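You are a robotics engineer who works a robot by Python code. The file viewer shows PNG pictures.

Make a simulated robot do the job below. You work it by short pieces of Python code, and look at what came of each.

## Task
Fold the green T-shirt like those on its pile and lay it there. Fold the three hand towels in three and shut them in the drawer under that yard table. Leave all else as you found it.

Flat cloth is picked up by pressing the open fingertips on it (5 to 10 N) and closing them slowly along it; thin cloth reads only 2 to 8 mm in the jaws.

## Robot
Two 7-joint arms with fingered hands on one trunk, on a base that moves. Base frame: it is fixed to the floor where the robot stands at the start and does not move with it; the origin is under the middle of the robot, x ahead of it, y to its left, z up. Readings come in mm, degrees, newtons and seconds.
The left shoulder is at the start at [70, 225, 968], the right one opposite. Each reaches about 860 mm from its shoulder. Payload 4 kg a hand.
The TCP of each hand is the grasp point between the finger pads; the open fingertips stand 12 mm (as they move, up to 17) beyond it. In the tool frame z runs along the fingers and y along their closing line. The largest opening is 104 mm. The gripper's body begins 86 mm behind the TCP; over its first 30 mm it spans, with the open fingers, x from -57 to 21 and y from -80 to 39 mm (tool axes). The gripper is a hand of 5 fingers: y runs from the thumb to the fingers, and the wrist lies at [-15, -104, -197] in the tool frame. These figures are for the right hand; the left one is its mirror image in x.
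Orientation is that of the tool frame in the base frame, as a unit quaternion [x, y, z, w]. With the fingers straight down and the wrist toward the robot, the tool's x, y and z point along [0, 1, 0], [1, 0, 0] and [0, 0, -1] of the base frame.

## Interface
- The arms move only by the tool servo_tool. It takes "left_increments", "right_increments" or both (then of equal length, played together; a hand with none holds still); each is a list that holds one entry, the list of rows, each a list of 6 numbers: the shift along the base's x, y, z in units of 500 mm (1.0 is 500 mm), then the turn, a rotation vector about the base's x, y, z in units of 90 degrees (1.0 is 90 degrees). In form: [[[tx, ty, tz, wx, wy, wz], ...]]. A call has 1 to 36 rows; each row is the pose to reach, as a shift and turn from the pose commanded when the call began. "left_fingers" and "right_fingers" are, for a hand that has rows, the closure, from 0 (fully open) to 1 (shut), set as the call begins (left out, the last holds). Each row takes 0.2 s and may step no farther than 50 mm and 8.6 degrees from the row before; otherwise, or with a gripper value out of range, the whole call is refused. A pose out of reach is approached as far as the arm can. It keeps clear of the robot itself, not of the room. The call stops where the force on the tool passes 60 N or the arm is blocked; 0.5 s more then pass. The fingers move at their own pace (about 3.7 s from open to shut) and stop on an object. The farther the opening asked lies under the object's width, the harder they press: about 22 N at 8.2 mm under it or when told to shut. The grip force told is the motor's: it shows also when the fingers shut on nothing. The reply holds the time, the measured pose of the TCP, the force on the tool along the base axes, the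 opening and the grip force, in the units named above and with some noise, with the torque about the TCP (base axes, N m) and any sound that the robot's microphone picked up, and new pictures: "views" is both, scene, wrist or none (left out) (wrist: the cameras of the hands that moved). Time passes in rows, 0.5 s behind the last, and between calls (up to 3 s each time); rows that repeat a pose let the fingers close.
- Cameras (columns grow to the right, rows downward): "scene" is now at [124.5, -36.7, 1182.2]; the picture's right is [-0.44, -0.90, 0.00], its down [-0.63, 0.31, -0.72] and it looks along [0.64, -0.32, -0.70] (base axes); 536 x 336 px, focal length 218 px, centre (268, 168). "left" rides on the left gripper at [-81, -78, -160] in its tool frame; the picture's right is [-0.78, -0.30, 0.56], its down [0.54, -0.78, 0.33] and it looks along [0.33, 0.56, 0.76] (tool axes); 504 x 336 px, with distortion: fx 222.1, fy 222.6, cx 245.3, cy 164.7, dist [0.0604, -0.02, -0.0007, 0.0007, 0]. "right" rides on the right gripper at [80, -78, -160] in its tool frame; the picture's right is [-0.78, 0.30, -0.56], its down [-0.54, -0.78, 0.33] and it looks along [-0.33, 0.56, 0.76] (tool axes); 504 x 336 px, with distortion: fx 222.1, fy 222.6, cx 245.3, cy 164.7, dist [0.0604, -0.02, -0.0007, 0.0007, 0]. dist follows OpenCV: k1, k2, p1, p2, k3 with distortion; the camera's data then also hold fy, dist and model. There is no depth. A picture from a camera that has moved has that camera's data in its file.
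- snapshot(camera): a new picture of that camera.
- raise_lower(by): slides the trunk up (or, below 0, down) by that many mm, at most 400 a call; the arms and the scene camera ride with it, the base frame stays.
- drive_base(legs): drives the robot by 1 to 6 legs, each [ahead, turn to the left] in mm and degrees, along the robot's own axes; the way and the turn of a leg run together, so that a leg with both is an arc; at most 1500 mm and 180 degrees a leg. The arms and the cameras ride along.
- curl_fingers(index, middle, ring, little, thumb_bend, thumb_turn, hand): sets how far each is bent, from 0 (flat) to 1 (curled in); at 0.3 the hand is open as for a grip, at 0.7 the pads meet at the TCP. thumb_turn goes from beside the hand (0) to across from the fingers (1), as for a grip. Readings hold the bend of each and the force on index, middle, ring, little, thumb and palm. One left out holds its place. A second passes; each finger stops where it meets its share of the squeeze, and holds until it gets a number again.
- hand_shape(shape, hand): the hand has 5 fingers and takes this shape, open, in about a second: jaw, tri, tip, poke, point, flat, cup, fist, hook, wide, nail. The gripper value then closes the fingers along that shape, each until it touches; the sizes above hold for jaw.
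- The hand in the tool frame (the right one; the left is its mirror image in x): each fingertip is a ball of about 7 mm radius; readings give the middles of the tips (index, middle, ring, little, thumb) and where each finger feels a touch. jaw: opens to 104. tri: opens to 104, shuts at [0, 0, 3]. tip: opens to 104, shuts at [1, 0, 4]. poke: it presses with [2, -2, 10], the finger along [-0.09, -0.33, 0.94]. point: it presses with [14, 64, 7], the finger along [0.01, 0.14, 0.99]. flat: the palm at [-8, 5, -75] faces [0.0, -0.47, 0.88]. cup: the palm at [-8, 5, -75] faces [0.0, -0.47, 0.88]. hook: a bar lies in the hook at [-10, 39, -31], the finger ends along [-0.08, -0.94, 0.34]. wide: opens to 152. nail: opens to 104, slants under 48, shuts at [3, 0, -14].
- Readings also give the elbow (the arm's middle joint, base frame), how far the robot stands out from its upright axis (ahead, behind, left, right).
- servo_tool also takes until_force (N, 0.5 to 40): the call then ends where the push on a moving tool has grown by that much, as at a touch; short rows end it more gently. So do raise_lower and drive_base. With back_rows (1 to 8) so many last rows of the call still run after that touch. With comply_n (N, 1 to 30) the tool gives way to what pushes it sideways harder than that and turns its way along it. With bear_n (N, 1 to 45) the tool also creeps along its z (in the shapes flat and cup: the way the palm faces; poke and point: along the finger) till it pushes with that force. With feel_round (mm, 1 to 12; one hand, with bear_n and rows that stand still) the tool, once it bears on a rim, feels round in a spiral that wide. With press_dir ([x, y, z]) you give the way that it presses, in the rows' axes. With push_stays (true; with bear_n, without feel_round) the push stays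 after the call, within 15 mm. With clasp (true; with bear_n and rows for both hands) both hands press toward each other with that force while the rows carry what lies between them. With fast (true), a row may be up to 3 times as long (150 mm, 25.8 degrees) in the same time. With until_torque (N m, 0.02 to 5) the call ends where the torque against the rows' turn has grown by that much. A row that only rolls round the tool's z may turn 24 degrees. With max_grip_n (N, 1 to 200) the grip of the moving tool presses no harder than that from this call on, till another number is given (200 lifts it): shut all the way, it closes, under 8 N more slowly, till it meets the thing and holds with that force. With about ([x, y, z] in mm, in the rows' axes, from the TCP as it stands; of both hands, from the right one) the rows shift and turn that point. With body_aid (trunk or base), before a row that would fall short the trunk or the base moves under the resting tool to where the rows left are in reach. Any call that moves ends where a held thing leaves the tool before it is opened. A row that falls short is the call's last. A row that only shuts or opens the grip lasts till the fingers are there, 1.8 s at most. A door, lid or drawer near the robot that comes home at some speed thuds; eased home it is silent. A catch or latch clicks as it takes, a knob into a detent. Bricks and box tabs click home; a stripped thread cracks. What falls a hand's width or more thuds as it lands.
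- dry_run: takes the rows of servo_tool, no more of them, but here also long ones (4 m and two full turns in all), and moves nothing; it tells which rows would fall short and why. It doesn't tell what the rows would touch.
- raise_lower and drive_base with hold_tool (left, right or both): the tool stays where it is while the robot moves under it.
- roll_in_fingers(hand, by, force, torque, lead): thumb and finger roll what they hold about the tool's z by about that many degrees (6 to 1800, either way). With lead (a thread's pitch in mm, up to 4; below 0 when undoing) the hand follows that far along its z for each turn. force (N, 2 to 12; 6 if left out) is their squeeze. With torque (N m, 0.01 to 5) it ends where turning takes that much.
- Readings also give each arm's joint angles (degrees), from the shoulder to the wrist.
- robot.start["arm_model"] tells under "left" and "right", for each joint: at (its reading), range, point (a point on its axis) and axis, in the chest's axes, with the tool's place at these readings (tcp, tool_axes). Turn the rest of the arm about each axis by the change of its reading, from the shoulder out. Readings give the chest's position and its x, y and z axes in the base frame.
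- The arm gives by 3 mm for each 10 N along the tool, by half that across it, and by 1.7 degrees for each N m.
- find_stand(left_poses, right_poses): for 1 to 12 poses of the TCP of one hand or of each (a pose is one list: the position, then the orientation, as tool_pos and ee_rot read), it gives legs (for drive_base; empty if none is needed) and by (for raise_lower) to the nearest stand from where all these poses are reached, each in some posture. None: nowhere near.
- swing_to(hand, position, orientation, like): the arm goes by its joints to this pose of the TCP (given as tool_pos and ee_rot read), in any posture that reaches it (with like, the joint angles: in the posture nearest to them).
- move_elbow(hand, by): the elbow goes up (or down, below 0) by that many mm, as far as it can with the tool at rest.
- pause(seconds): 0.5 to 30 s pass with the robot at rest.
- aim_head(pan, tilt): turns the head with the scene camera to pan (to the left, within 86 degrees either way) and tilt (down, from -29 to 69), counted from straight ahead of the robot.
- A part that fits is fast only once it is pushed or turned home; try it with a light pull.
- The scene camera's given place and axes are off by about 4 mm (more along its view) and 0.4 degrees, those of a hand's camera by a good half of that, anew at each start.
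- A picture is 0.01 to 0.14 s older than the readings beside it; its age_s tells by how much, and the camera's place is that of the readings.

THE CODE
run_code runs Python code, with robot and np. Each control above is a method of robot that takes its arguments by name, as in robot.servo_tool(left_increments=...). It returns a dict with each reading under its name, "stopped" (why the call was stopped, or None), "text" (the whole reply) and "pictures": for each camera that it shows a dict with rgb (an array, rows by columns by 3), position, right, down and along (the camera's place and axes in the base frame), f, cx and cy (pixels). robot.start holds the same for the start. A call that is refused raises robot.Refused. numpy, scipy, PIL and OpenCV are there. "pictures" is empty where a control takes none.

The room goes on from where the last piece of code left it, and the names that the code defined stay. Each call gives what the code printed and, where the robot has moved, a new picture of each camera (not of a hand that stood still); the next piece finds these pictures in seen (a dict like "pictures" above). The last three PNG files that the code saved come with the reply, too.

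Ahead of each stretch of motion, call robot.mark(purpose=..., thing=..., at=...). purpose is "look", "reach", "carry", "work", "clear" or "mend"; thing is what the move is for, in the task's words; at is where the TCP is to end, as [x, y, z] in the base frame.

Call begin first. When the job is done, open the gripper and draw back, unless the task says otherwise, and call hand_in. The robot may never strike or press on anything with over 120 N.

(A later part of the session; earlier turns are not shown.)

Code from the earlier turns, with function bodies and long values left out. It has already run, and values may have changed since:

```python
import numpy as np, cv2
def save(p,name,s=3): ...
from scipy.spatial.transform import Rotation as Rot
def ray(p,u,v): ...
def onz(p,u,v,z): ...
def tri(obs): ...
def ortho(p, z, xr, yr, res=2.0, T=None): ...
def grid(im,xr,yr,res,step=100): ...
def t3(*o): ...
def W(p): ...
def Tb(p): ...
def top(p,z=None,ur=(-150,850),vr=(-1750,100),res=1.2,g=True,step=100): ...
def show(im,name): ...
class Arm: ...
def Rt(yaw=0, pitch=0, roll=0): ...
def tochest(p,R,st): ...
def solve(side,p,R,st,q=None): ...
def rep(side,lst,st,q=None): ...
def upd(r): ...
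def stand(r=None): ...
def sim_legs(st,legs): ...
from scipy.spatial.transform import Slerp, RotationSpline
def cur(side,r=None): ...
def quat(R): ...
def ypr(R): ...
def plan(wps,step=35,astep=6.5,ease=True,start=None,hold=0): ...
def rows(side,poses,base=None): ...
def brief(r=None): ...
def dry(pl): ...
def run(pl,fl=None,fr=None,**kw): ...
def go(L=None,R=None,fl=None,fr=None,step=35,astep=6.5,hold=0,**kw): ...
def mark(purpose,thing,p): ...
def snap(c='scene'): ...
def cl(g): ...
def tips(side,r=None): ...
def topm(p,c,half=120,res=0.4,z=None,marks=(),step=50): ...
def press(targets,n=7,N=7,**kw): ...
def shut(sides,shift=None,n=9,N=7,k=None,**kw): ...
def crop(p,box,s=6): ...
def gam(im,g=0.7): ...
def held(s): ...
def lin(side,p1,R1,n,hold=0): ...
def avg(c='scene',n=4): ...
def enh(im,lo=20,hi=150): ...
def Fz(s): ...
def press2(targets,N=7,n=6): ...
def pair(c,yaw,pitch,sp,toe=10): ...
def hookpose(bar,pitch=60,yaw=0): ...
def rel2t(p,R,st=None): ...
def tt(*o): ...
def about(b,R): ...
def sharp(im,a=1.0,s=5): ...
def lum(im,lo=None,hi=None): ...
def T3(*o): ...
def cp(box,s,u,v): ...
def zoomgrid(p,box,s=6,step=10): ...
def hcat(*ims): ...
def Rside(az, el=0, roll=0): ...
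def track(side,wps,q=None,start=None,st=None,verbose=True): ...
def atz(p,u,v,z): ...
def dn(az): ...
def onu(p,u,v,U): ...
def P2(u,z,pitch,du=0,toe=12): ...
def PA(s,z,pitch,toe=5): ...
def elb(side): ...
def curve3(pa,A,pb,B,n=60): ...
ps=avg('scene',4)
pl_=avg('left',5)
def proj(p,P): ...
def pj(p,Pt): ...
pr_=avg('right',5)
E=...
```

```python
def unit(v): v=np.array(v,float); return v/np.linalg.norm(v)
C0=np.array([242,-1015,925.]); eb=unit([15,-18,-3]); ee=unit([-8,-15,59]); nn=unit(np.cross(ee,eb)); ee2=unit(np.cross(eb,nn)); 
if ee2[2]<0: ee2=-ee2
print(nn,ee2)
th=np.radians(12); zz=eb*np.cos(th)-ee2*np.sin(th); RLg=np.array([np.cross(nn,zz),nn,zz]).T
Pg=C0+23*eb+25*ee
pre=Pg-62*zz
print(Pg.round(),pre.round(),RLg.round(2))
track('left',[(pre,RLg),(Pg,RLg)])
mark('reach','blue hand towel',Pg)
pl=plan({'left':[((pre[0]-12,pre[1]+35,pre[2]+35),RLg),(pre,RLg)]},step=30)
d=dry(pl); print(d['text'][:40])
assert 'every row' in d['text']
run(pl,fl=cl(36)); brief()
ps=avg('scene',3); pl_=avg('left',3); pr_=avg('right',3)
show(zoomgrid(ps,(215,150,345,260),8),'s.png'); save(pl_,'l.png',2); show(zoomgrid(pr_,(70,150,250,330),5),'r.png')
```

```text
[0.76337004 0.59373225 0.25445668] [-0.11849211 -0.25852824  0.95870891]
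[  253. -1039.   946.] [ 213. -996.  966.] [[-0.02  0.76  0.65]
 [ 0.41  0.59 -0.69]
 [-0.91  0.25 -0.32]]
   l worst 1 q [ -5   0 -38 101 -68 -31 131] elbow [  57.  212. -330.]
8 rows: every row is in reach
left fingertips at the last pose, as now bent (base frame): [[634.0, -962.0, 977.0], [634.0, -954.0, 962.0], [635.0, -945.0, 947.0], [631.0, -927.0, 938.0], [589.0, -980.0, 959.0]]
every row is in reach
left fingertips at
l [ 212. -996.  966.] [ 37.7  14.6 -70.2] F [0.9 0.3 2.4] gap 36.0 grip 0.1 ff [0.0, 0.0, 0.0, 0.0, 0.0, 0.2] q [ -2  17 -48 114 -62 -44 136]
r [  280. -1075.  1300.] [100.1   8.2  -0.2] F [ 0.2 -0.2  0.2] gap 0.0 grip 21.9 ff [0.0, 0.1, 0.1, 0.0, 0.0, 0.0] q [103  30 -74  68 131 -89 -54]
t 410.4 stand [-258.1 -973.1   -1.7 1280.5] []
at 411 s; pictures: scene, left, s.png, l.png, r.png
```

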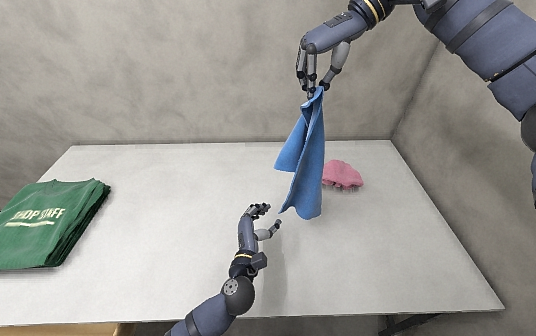

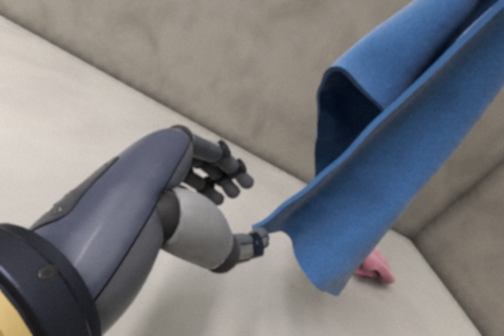

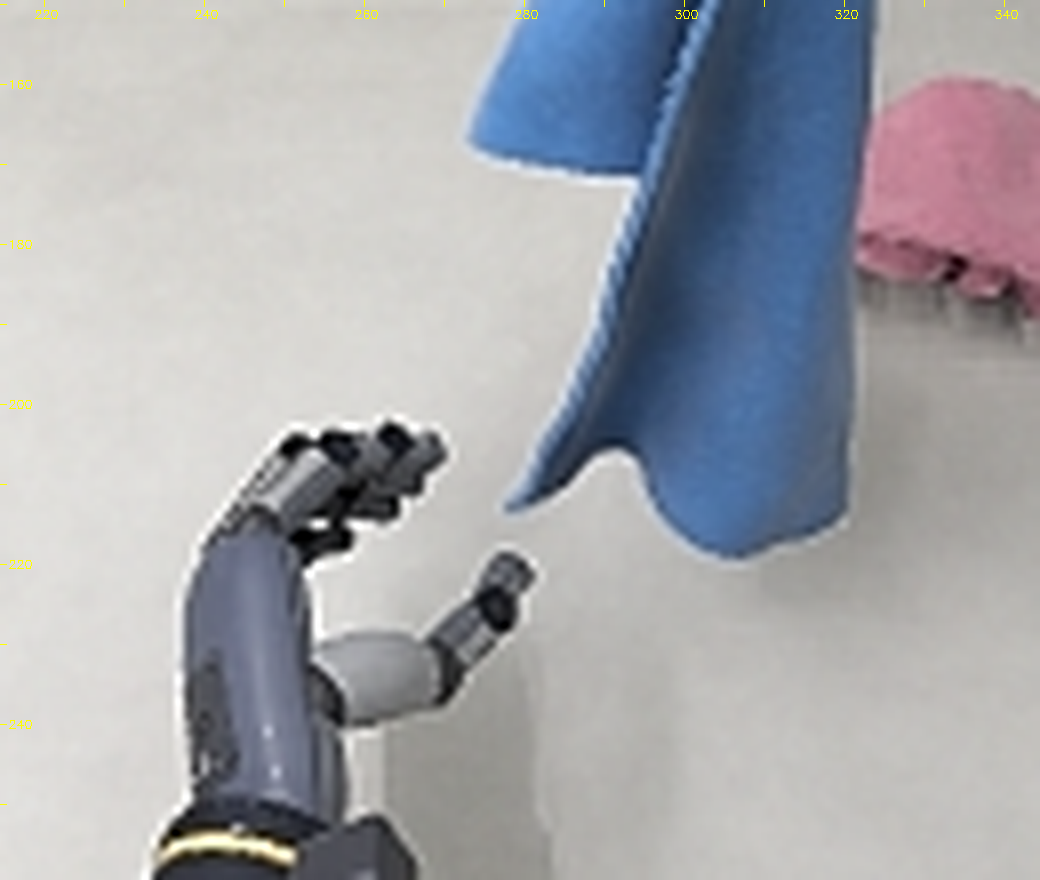

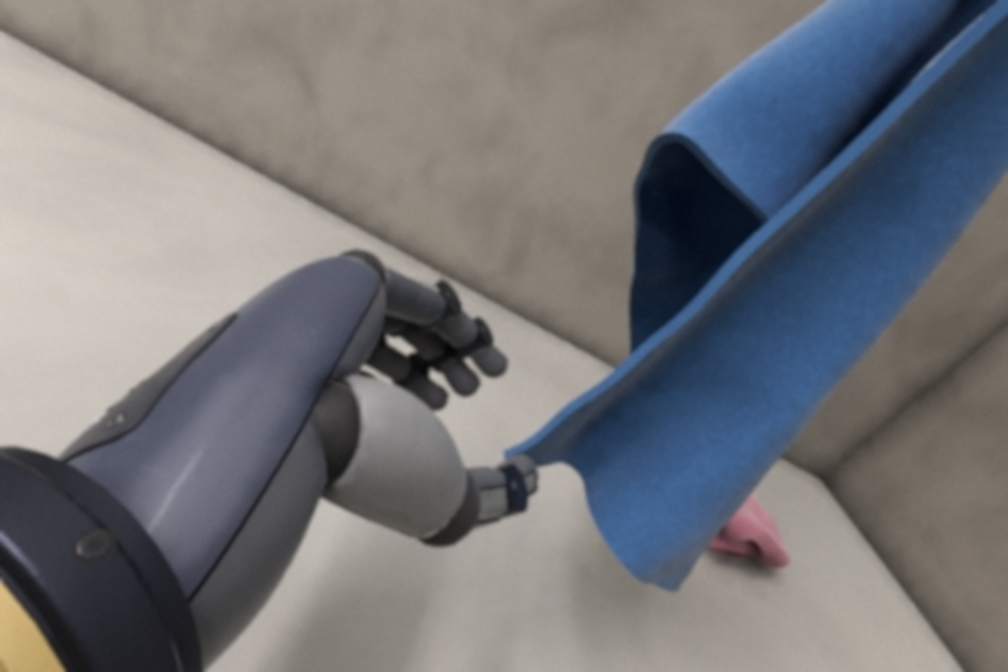

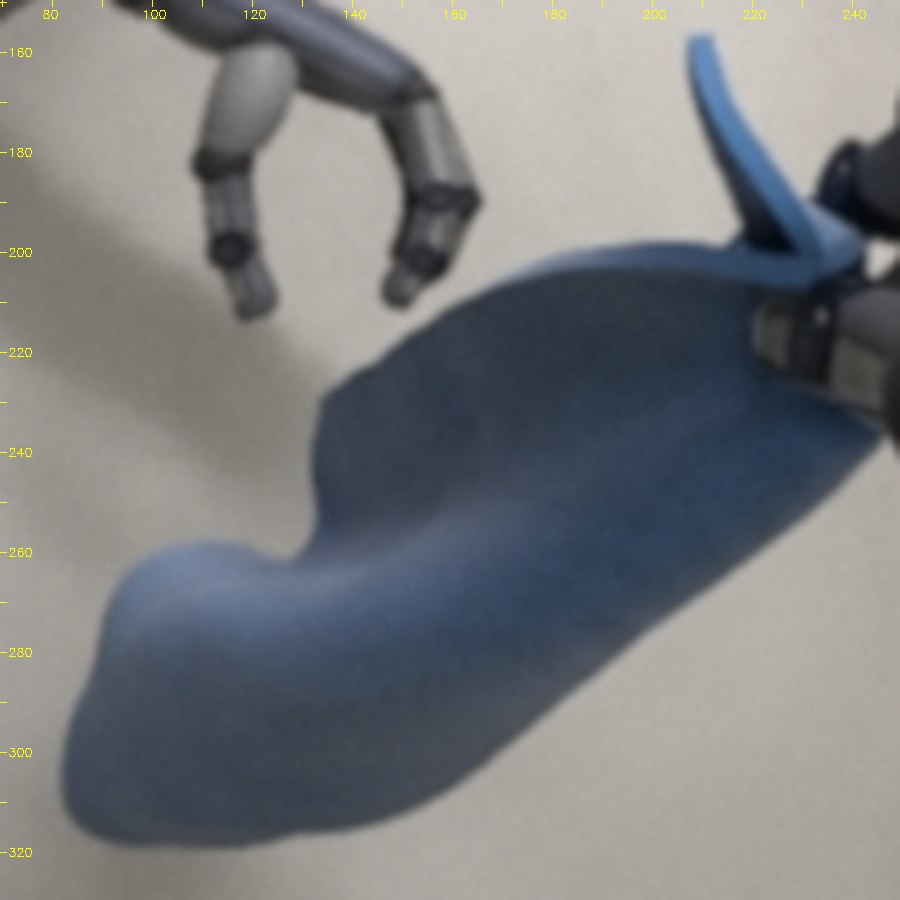

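```python
Cn,e=T3((ps,277.3,213.3),(pl_,253,227),(pr_,133.7,229.5)); p,R=cur('left'); print(Cn,e,(R.T@(Cn-p)).round())
Pg=Cn+24*eb+24*ee; print(Pg.round(),(R.T@(Pg-p)).round())
assert np.linalg.norm(Cn-C0)<8
go(L=[(Pg,RLg)],step=13)
pr1=snap('right')
mark('work','blue hand towel',Pg)
run({'left':[cur('left')]*5},fl=1); brief(); print(held('left'))
ps=avg('scene',2); pl_=avg('left',2); pr_=avg('right',2)
show(zoomgrid(ps,(215,150,345,260),8),'s.png'); save(pl_,'l.png',2); show(hcat([zoomgrid(pr1,(70,170,210,330),4),zoomgrid(pr_,(70,170,210,330),4)]),'r.png')
```

```text
[  241.  -1016.5   927. ] [[-0.1, 0.0], [0.5, 0.4], [0.2, 0.0]] [27. -0. 45.]
[  253. -1041.   947.] [-2. -0. 63.]
l [  253. -1040.   947.] [ 37.9  14.9 -70.7] F [0.5 1.1 3.5] gap 0.0 grip 21.9 ff [0.1, 0.0, 0.0, 0.1, 0.0, 0.0] q [  4   8 -49 101 -65 -42 140]
r [  280. -1075.  1300.] [100.1   8.2  -0.2] F [ 0.3 -0.4  0.2] gap 0.0 grip 22.0 ff [0.0, 0.0, 0.0, 0.0, 0.0, 0.1] q [103  30 -74  68 131 -89 -54]
t 417.1 stand [-258.1 -973.1   -1.7 1280. ] []
{'thumb': [-0.7, -7.1, 3.5], 'index': [-7.4, 5.4, 5.5], 'middle': [11.4, 5.5, 4.8], 'gap': 0.0}
Traceback (most recent call last):
  File "code127", line 9, in <module>
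    show(zoomgrid(ps,(215,150,345,260),8),'s.png'); save(pl_,'l.png',2); show(hcat([zoomgrid(pr1,(70,170,210,330),4),zoomgrid(pr_,(70,170,210,330),4)]),'r.png')
                                                                              ~~~~^^^^^^^^^^^^^^^^^^^^^^^^^^^^^^^^^^^^^^^^^^^^^^^^^^^^^^^^^^^^^^^^^^^^^
  File "code63", line 13, in hcat
    h=max(i.shape[0] for i in ims); return np.hstack([np.pad(i,((0,h-i.shape[0]),(0,0),(0,0))) for i in ims])
  File "code63", line 13, in <genexpr>
    h=max(i.shape[0] for i in ims); return np.hstack([np.pad(i,((0,h-i.shape[0]),(0,0),(0,0))) for i in ims])
          ^^^^^^^
AttributeError: 'list' object has no attribute 'shape'
at 418 s; pictures: scene, left, s.png, l.png
```

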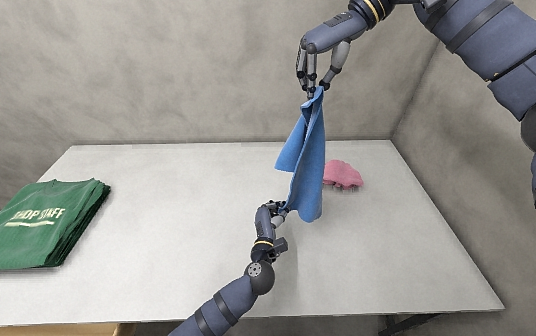

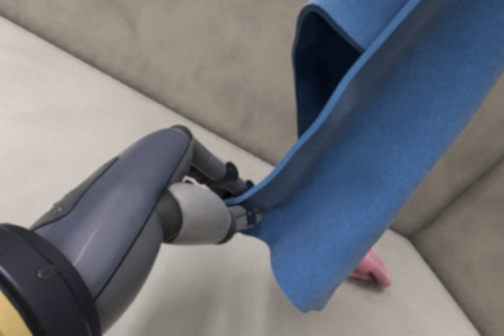

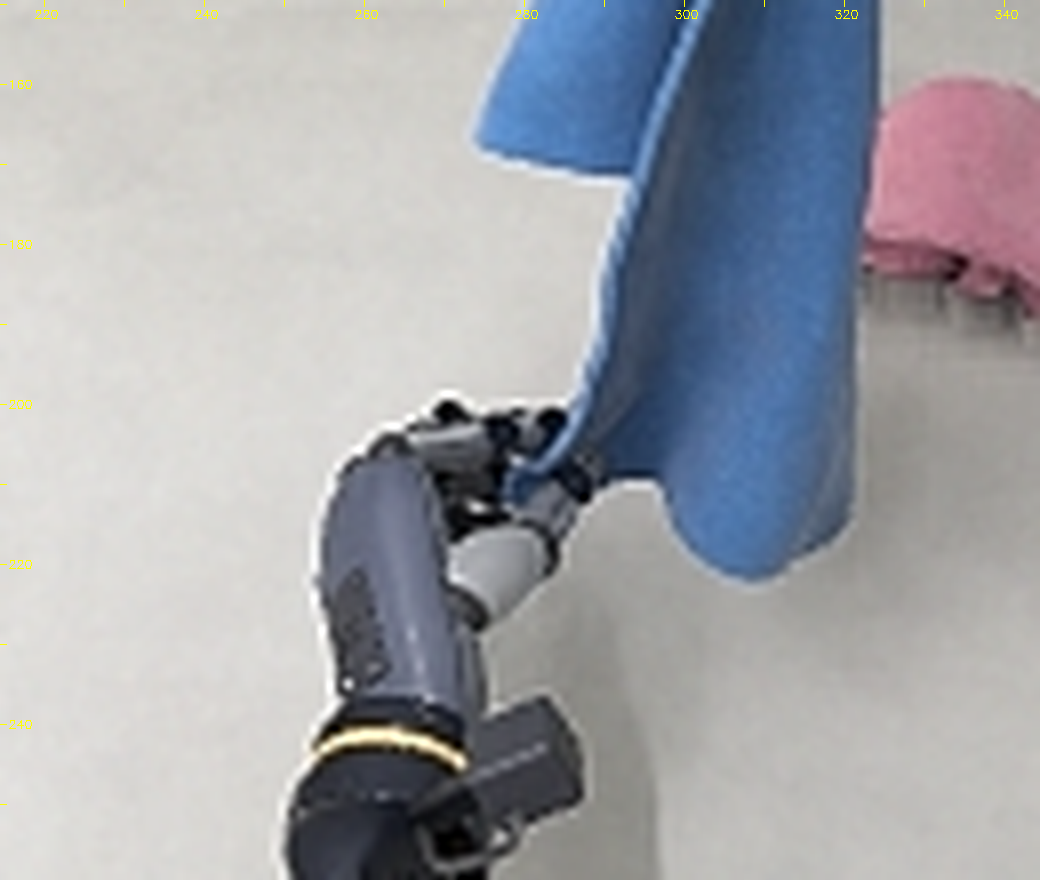

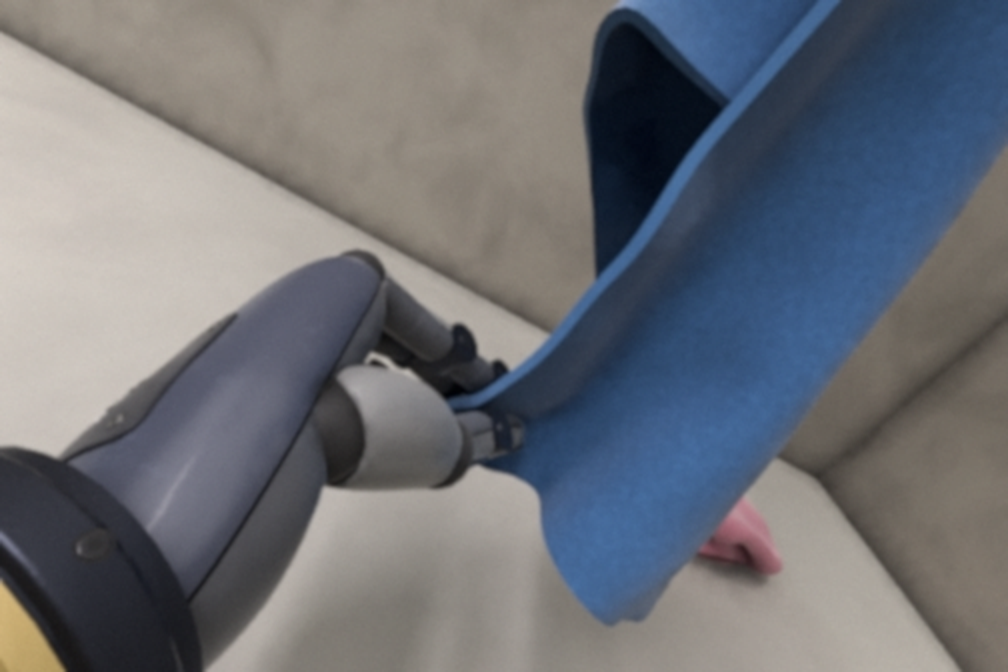

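```python
PSI=-25; f_=np.array([np.cos(np.radians(PSI)),np.sin(np.radians(PSI)),0]); l_=np.array([-f_[1],f_[0],0])
pL,RL0=cur('left'); pR,RR0=cur('right')
m0=(pL+pR)/2; d0=unit(pL-pR); m1=np.array([385,-965,1125.]); 
RL1=Rt(PSI-8,12); RR1=Rt(PSI+8,12)
sl=Slerp([0,1],Rot.from_matrix([RL0,RL1])); sr=Slerp([0,1],Rot.from_matrix([RR0,RR1]))
wl=[];wr=[]
ang=np.arccos(d0@l_)
for s in np.linspace(0,1,7)[1:]:
    dd=(np.sin((1-s)*ang)*d0+np.sin(s*ang)*l_)/np.sin(ang); sp=356-26*np.sin(np.pi*min(s*1.0,1))**0.7-8*s if s<1 else 346
    m=m0+(m1-m0)*s+np.array([0,0,25*np.sin(np.pi*s)])
    wl.append((m+dd*sp/2,sl(s).as_matrix())); wr.append((m-dd*sp/2,sr(s).as_matrix()))
    print(wl[-1][0].round(),wr[-1][0].round(),round(sp))
track('left',wl); track('right',wr)
mark('carry','blue hand towel',wr[-1][0])
pl=plan({'left':wl,'right':wr},step=28,astep=6.5)
d=dry(pl); print(d['text'][:40])
assert 'every row' in d['text']
run(pl); brief(); print(held('left'),held('right'))
ps=avg('scene',1); save(ps,'s.png',2)
```

```text
[ 292. -988.  976.] [  281. -1097.  1297.] 339
[ 329. -941. 1007.] [  283. -1113.  1284.] 330
[ 365. -899. 1038.] [  287. -1124.  1261.] 326
[ 398. -863. 1068.] [  293. -1129.  1225.] 327
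[ 429. -832. 1096.] [  301. -1129.  1179.] 333
[ 458. -808. 1125.] [  312. -1122.  1125.] 346
   l worst 0 q [ 89  42 -85  76  85 -45   4] elbow [329. 430.  -4.]
   r worst 0 q [ 96  37 -94 114  45 -91  93] elbow [ 345. -406.   26.]
20 rows: every row is in reach
left fingertips at the last pose, as now bent (base frame): [[889.0, -846.0, 1121.0], [903.0, -832.0, 1121.0], [910.0, -816.0, 1125.0], [920.0, -804.0, 1137.0], [885.0, -832.0, 1119.0]]
right fingertips at the last pose, as now bent (base frame): [[688.0, -1107.0, 1121.0], [673.0, -1120.0, 1121.0], [666.0, -1135.0, 1125.0], [659.0, -1147.0, 1137.0], [672.0, -1102.0, 1119.0]]
every row is in reach
left fingertips at
l [ 458. -809. 1125.] [-33.1  12.1  -0.1] F [-0.6 -1.3  1.2] gap 0.0 grip 21.8 ff [0.0, 0.0, 0.0, 0.0, 0.0, 0.0] q [ 91  41 -88  75  88 -43   3]
r [  312. -1121.  1125.] [-16.9  11.8  -0.1] F [1.9 2.2 2. ] gap 0.0 grip 22.1 ff [0.1, 0.0, 0.0, 0.1, 0.0, 0.0] q [ 105   35 -104  113   50  -84   98]
t 422.7 stand [-258.1 -973.1   -1.7 1279.9] []
{'thumb': [-0.7, -6.0, 4.3], 'index': [-7.4, 5.4, 5.5], 'middle': [11.4, 5.5, 4.8], 'gap': 0.0} {'thumb': [-0.1, -11.6, 2.7], 'index': [7.8, 4.0, 3.8], 'middle': [-13.6, 1.3, 4.6], 'gap': 0.0}
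at 424 s; pictures: scene, right, left, s.png
```

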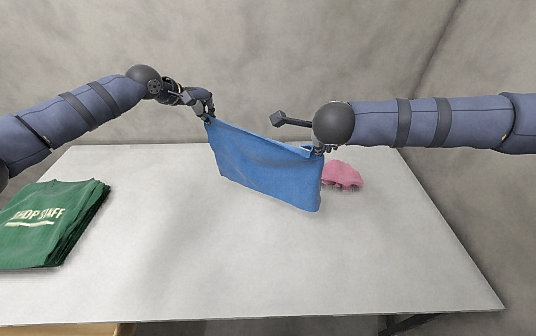

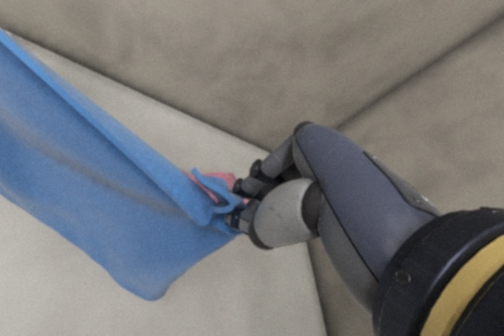

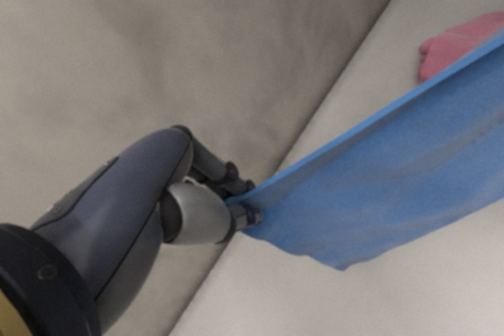

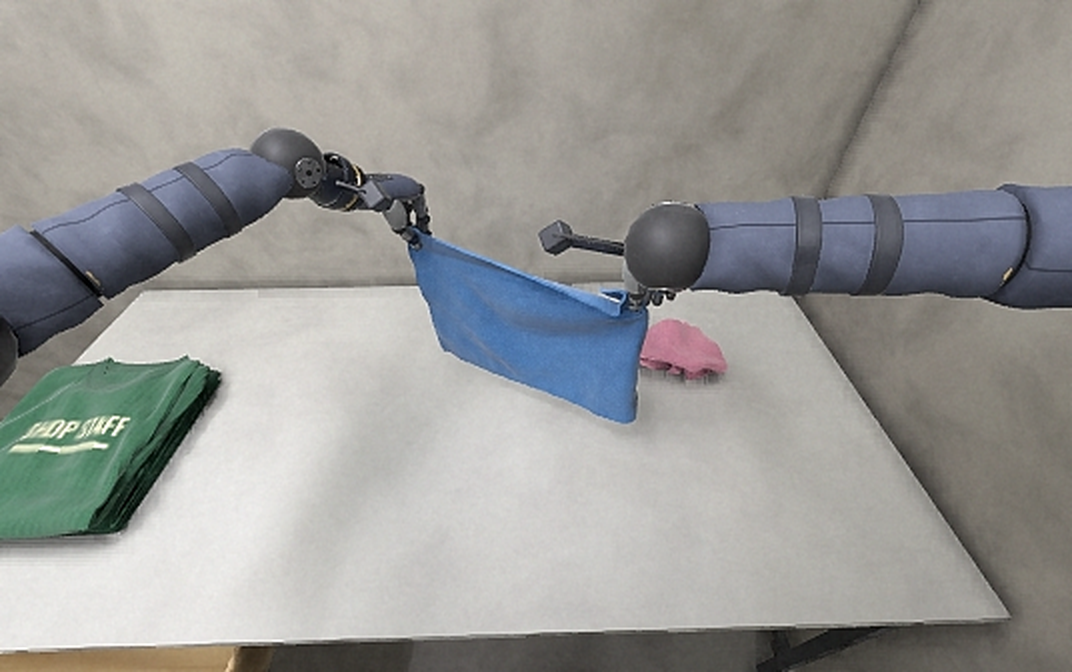

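```python
ps=avg('scene',4); pl_=avg('left',3); pr_=avg('right',3)
show(zoomgrid(ps,(195,105,345,225),7),'s.png'); save(pl_,'l.png',2); show(zoomgrid(pr_,(0,100,280,320),4),'r.png')
```

```text
at 426 s; pictures: s.png, l.png, r.png
```

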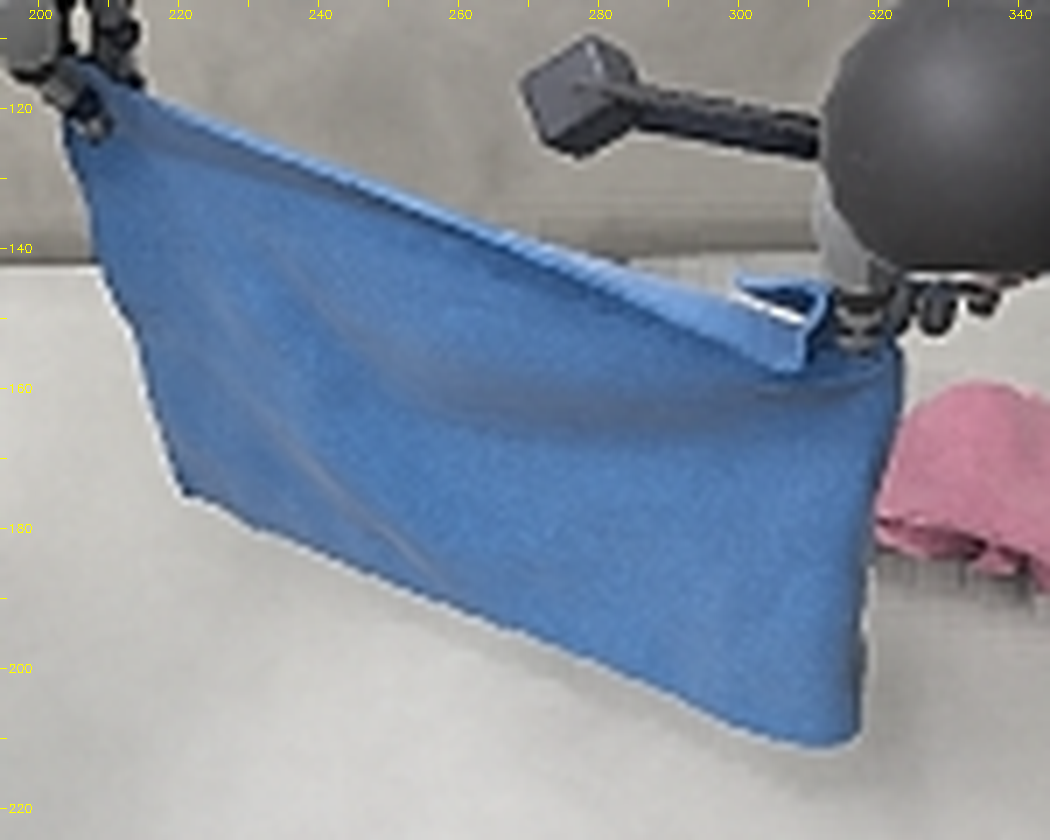

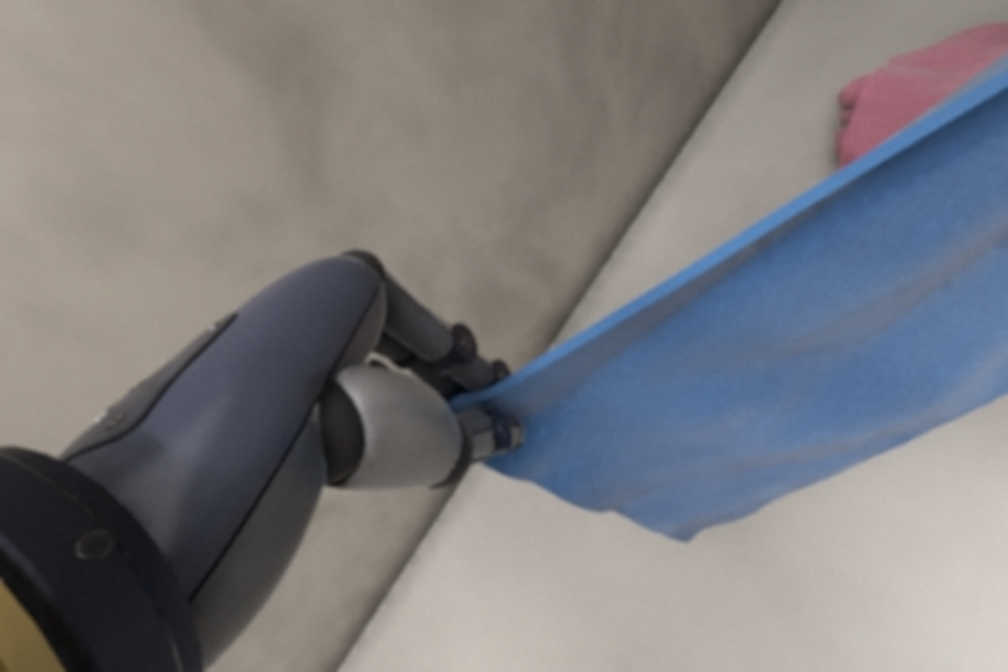

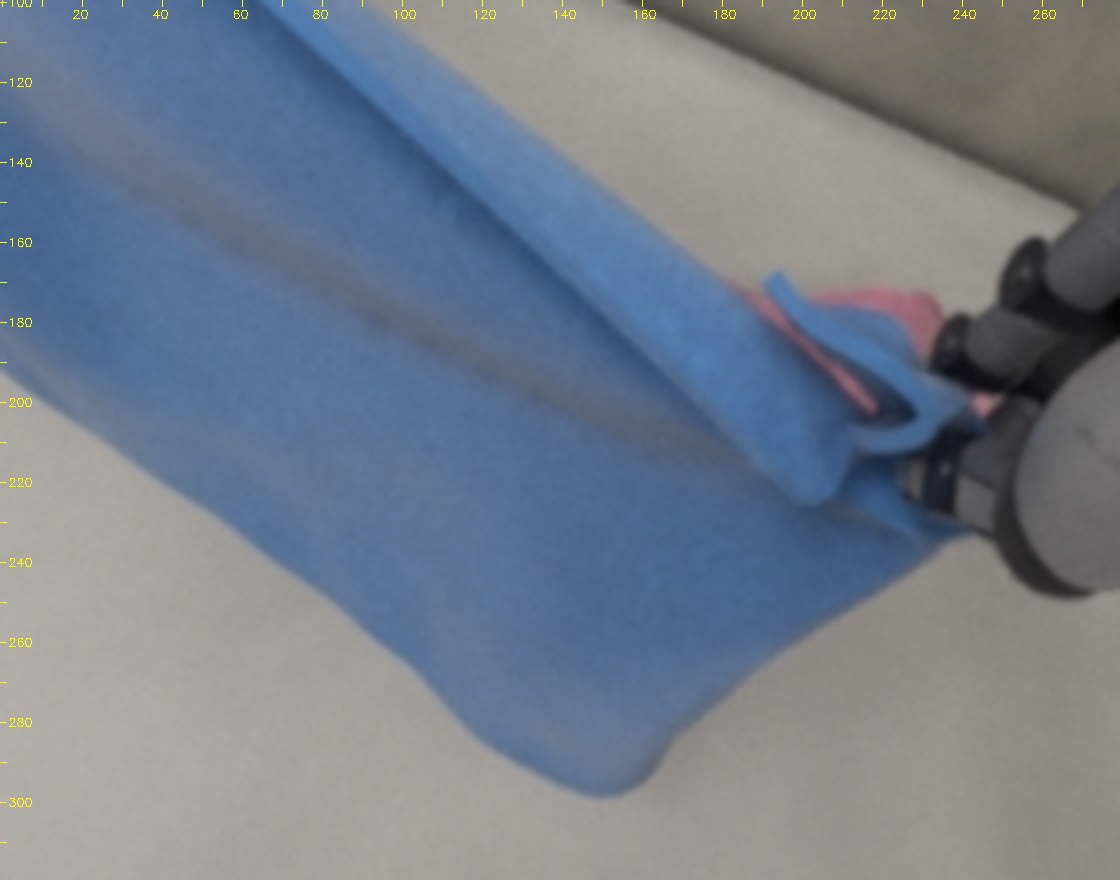

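```python
Cc,e=T3((ps,221,175),(pl_,344,270)); print(Cc,e,np.linalg.norm(Cc-cur('left')[0]))
print(T3((ps,313,211),(pr_,150,299)))
m1=(cur('left')[0]+cur('right')[0])/2
def lay(df,z,sp,pt,yr=8):
    m=m1+f_*df; m[2]=z
    return (m+l_*sp/2,Rt(PSI-8,pt)),(m-l_*sp/2,Rt(PSI+yr,pt))
w=[lay(8,1090,346,12,4),lay(-4,1048,346,12,0),lay(-110,945,344,10,-10),lay(-205,856,342,8,-18),lay(-246,826,342,6,-20)]
for a,b in w: print(a[0].round(),b[0].round())
track('left',[a for a,b in w]); track('right',[b for a,b in w])
mark('carry','blue hand towel',w[-1][1][0])
pl=plan({'left':[a for a,b in w],'right':[b for a,b in w]},step=22)
d=dry(pl); print(d['text'][:40])
assert 'every row' in d['text']
run(pl); brief()
ps=avg('scene',3); pl_=avg('left',2); pr_=avg('right',2)
show(top(ps,806,(0,620),(-1300,-550),0.8,step=50),'t.png'); save(pl_,'l.png',2); save(pr_,'r.png',2)
```

```text
[ 465.1 -805.4  863.3] [[-0.9, 0.3], [0.2, -2.5]] 261.91082334190423
(array([  269. , -1133.5,   890.3]), [[-0.9, 0.3], [2.4, -0.4]])
[ 465. -812. 1090.] [  319. -1125.  1090.]
[ 454. -807. 1048.] [  308. -1120.  1048.]
[ 358. -763.  945.] [  213. -1075.   945.]
[ 271. -724.  856.] [  127. -1033.   856.]
[ 234. -706.  826.] [   90. -1016.   826.]
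   l worst 0 q [ 44  67 -83 102  41 -19  28] elbow [ 176.  520. -106.]
   r worst 0 q [  65    2 -121  106   41 -111  160] elbow [ 364. -221. -151.]
21 rows: every row is in reach
left fingertips at the last pose, as now bent (base frame): [[692.0, -697.0, 821.0], [705.0, -684.0, 821.0], [713.0, -667.0, 826.0], [723.0, -657.0, 838.0], [688.0, -684.0, 821.0]]
right fingertips at the last pose, as now bent (base frame): [[493.0, -959.0, 822.0], [475.0, -969.0, 821.0], [462.0, -975.0, 826.0], [451.0, -984.0, 838.0], [479.0, -951.0, 822.0]]
every row is in reach
left fingertips at
l [ 234. -705.  826.] [-32.9   6.2   0.2] F [ 0.5 -0.4  2.3] gap 0.0 grip 21.7 ff [0.0, 0.0, 0.0, 0.0, 0.1, 0.0] q [ 50  66 -91 101  37 -17  34]
r [   90. -1016.   826.] [-44.9   6.2   0.2] F [2.6 2.3 0.6] gap 0.0 grip 21.7 ff [0.1, 0.0, 0.0, 0.0, 0.0, 0.1] q [  60    5 -116  106   35 -113  155]
t 430.2 stand [-258.1 -973.1   -1.7 1279.7] []
at 430 s; pictures: scene, right, left, t.png, l.png, r.png
```

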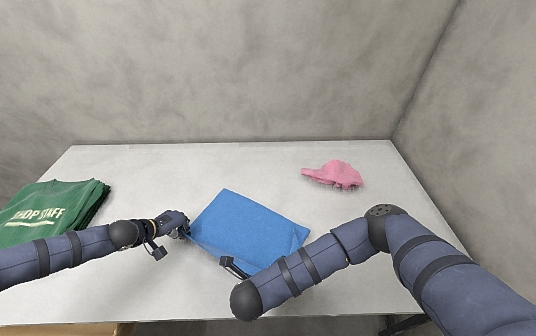

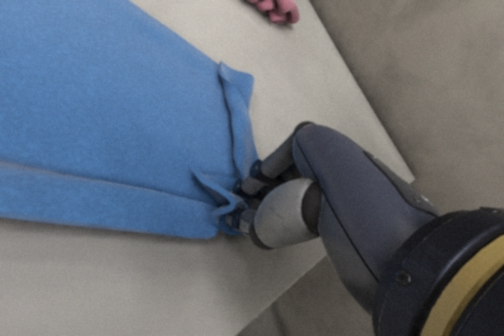

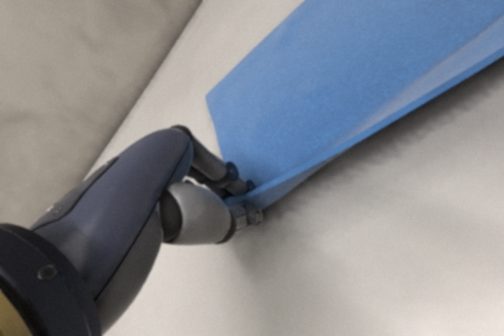

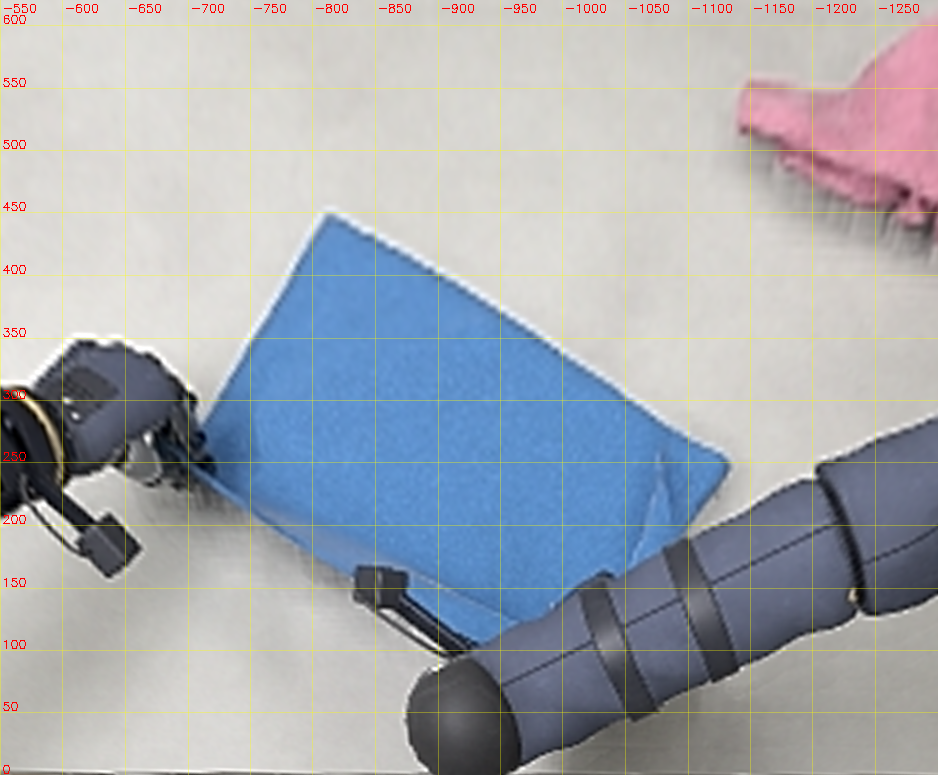

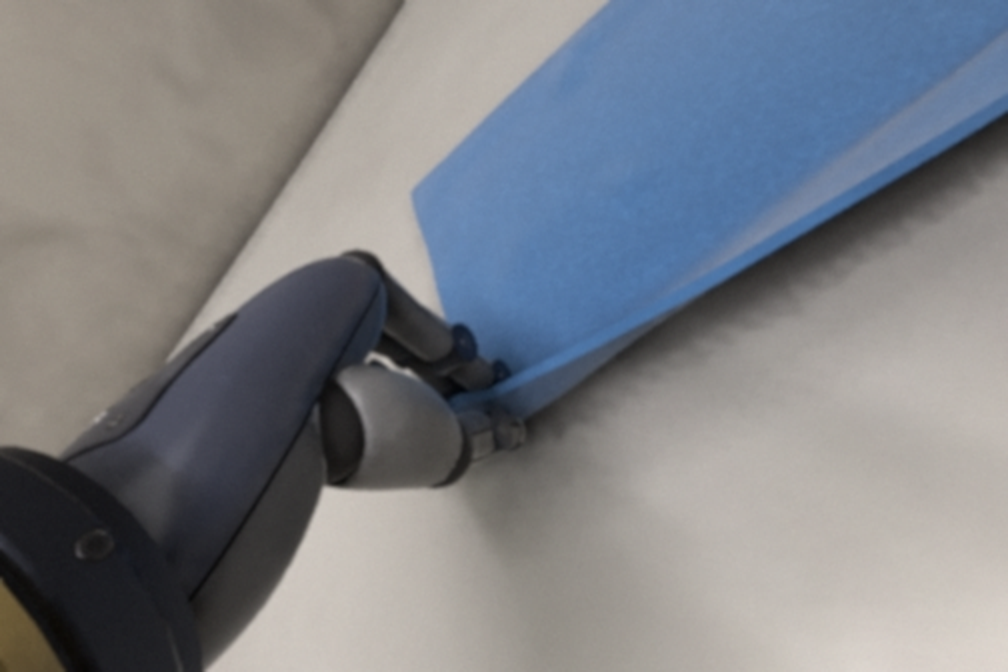

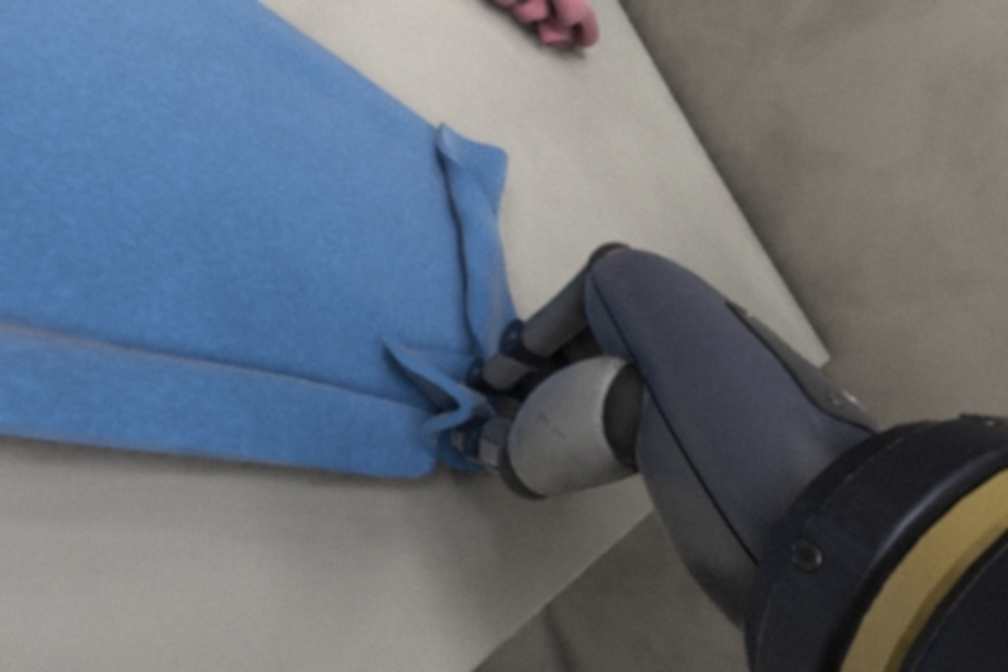

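```python
pL,RL0=cur('left'); pR,RR0=cur('right')
mark('clear','blue hand towel',(330,-925,930))
n=8
pl={'left':[(pL+(-f_*10+np.array([0,0,8]))*(i+1)/n,RL0) for i in range(n)],'right':[(pR+(np.array([0,0,10]))*(i+1)/n,RR0) for i in range(n)]}
run(pl,fl=cl(60),fr=cl(60))
wl=[(pL-f_*24+[0,0,45],RL0),((205,-720,920),Rt(-15,5)),((172,-800,945),Rt(42,3))]
wr=[(pR+[0,-4,55],RR0),((150,-1050,930),Rt(-25,5)),((332,-935,945),Rt(72,3))]
track('left',wl);track('right',wr)
pl=plan({'left':wl,'right':wr},step=34,astep=7.5)
d=dry(pl); print(d['text'][:40])
assert 'every row' in d['text']
run(pl); brief()
ps=avg('scene',4); pl_=avg('left',3); pr_=avg('right',3)
show(top(ps,806,(0,620),(-1300,-550),0.8,step=50),'t.png'); show(top(pl_,806,(0,620),(-1300,-550),0.8,step=50),'l.png'); show(top(pr_,806,(0,620),(-1300,-550),0.8,step=50),'r.png')
```

```text
l worst 0 q [  73   40 -103  128   37 -108  133] elbow [323. 422. -81.]
   r worst 0 q [ 79  16 -99  70 103 -38 -29] elbow [ 387. -295.  -63.]
19 rows: every row is in reach
left fingertips at the last pose, as now bent (base frame): [[648.0, -753.0, 943.0], [639.0, -739.0, 943.0], [631.0, -724.0, 947.0], [625.0, -710.0, 960.0], [579.0, -785.0, 940.0]]
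right fingertips at the last pose, as now bent (base frame): [[753.0, -897.0, 943.0], [768.0, -906.0, 943.0], [782.0, -915.0, 947.0], [795.0, -920.0, 959.0], [720.0, -965.0, 940.0]]
every row is in reach
left fingertips at
l [ 172. -800.  946.] [41.9  2.7 -0. ] F [1.2 0.3 1.1] gap 60.3 grip 0.1 ff [0.0, 0.1, 0.1, 0.0, 0.1, 0.0] q [  56   41  -84  127   26 -115  120]
r [ 331. -935.  945.] [71.6  2.9  0.1] F [ 0.3  0.9 -1.1] gap 60.0 grip 0.1 ff [0.0, 0.0, 0.0, 0.0, 0.0, 0.1] q [  85   14 -110   69  115  -32  -32]
t 436.9 stand [-258.1 -973.1   -1.7 1279.6] []
at 437 s; pictures: scene, right, left, t.png, l.png, r.png
```

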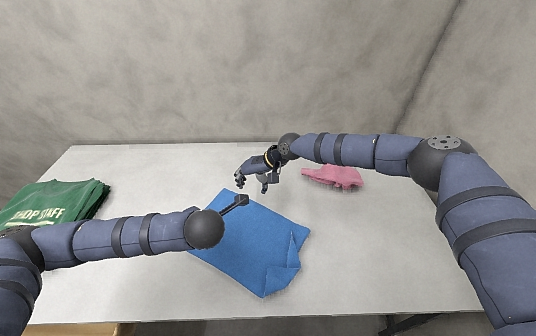

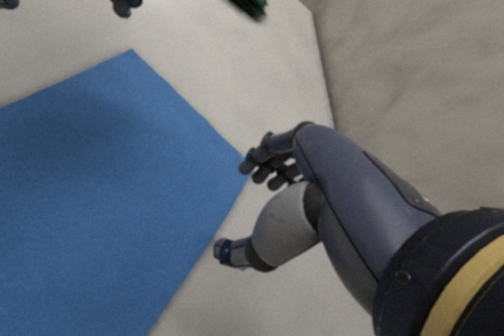

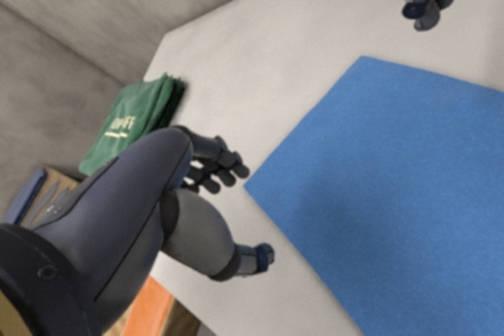

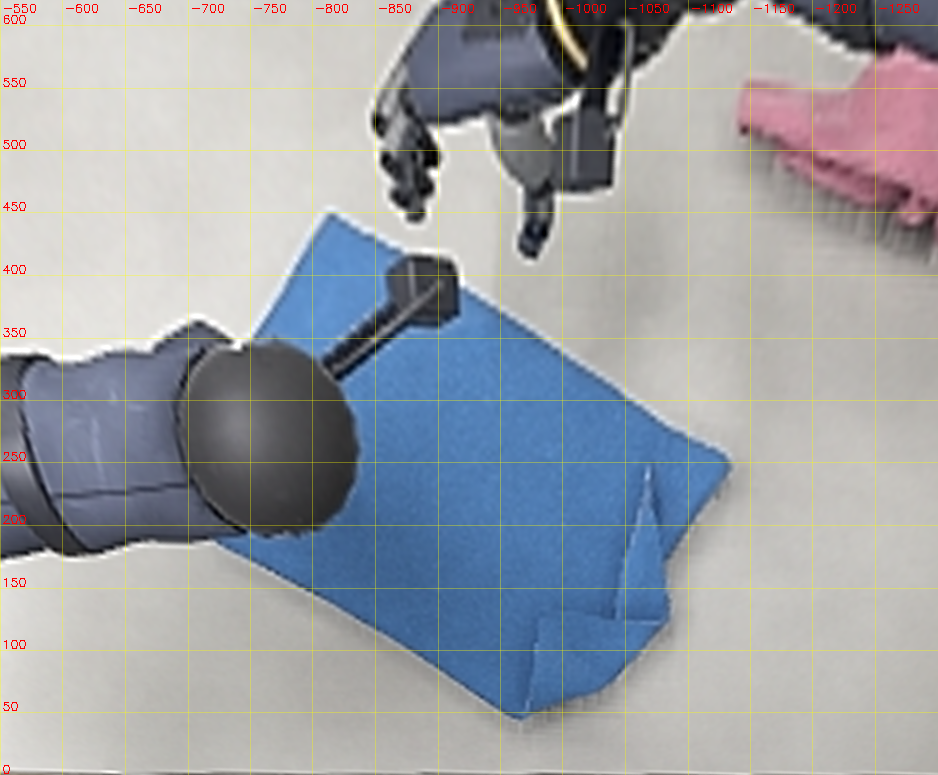

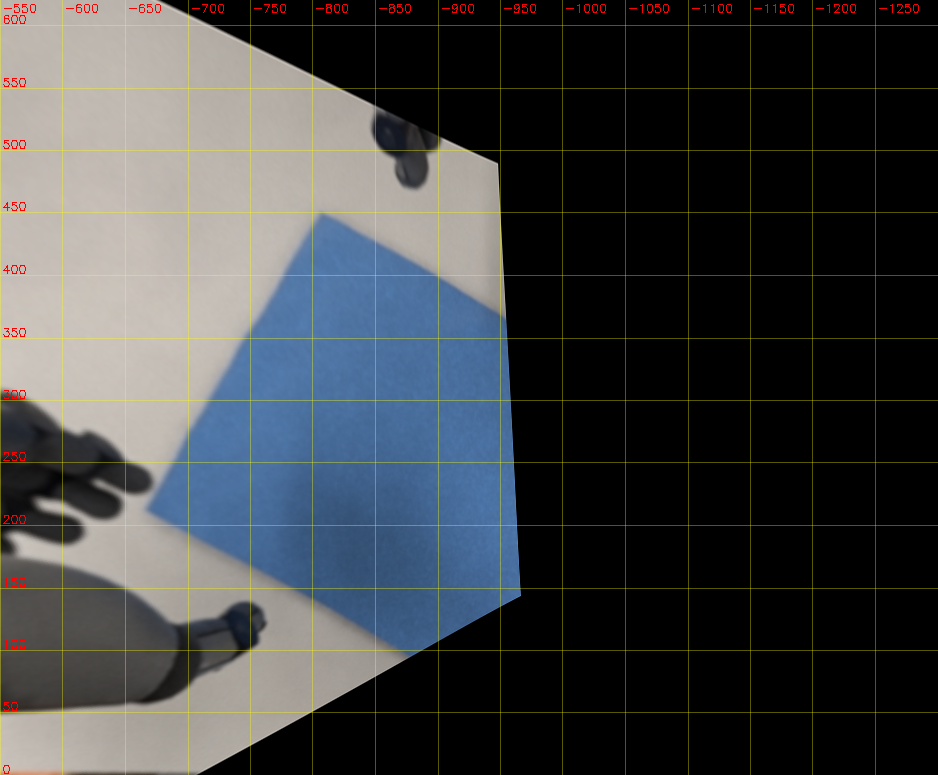

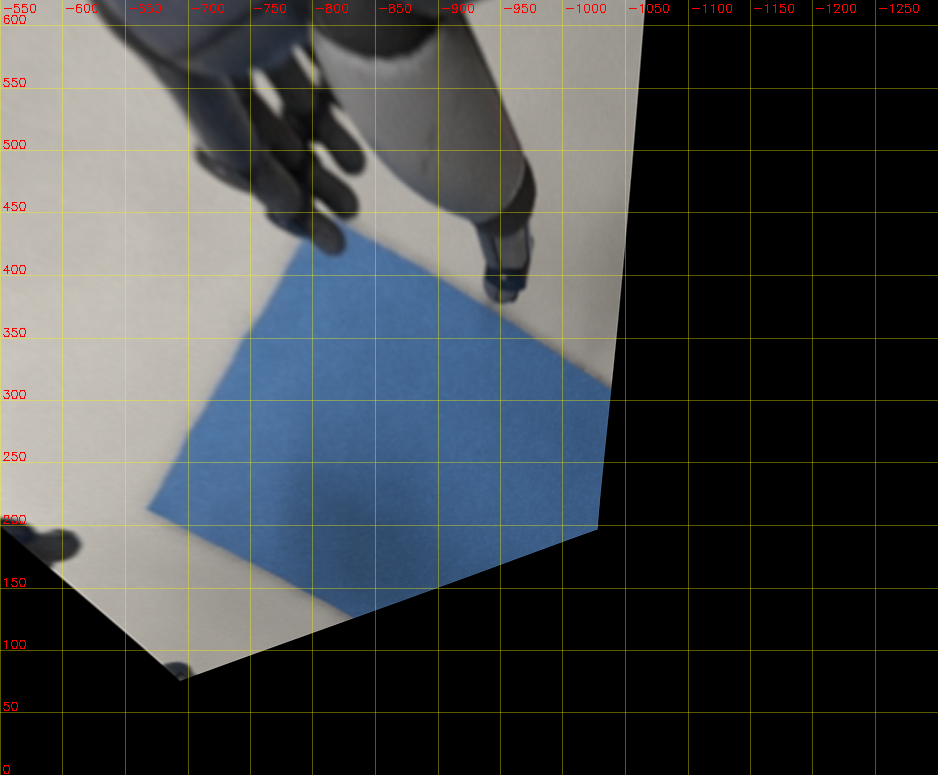

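```python
YP=60.3; cc=np.array([260.5,-861.5,0]); SP=196
def pr2(z,pt=1.5,toe=13): return pair((cc[0],cc[1],z),YP,pt,SP,toe)
a,b=pr2(880); a2,b2=pr2(826); print(a2[0].round(),b2[0].round())
mark('reach','blue hand towel',pr2(815)[1][0])
pl=plan({'left':[a,a2],'right':[b,b2]},step=28)
d=dry(pl); print(d['text'][:40])
assert 'every row' in d['text']
run(pl,fl=cl(54),fr=cl(54))
a3,b3=pr2(815)
press2({'left':a3,'right':b3},N=9,n=6); brief()
mark('work','blue hand towel',b3[0])
shut(['left','right'],None,n=11,N=9); brief(); print(held('left'),held('right'))
```

```text
[ 175. -813.  826.] [ 346. -910.  826.]
7 rows: every row is in reach
left fingertips at the last pose, as now bent (base frame): [[647.0, -763.0, 823.0], [637.0, -749.0, 822.0], [627.0, -735.0, 826.0], [621.0, -722.0, 840.0], [582.0, -801.0, 821.0]]
right fingertips at the last pose, as now bent (base frame): [[771.0, -876.0, 823.0], [786.0, -884.0, 823.0], [801.0, -892.0, 827.0], [814.0, -897.0, 839.0], [740.0, -944.0, 822.0]]
every row is in reach
left fingertips at
l [ 175. -813.  814.] [47.3  1.2  0.1] F [ 3.3 -0.2  7.3] gap 53.4 grip 0.3 ff [0.1, 0.0, 0.1, 0.0, 0.1, 0.0] q [  46   34  -89  108   16 -103  126]
r [ 346. -909.  814.] [73.   1.1 -0.3] F [-0.9 -1.7 10. ] gap 54.3 grip 0.1 ff [0.1, 0.0, 0.0, 0.0, 0.1, 0.1] q [  66   -2 -100   36  116  -37  -56]
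t 440.5 stand [-258.1 -973.1   -1.7 1280.2] []
l [ 176. -814.  816.] [47.3  1.3 -0.1] F [ 4.2 -2.6  9. ] gap 0.0 grip 22.1 ff [0.1, 0.0, 0.1, 0.1, 0.0, 0.1] q [  46   34  -89  108   16 -103  126]
r [ 344. -907.  815.] [73.1  1.6 -0.2] F [-1.2 -0.1  8.9] gap 0.0 grip 21.7 ff [0.1, 0.0, 0.0, 0.0, 0.0, 0.0] q [  66   -1 -100   37  116  -37  -56]
t 445.2 stand [-258.1 -973.1   -1.7 1280.2] []
{'thumb': [1.2, -12.9, 4.2], 'index': [-6.8, 4.0, 4.2], 'middle': [12.0, 4.0, 5.3], 'gap': 0.0} {'thumb': [-0.9, -13.6, 3.7], 'index': [5.1, 2.2, 4.0], 'middle': [-13.8, 2.6, 5.0], 'gap': 0.0}
at 445 s; pictures: scene, right, left
```

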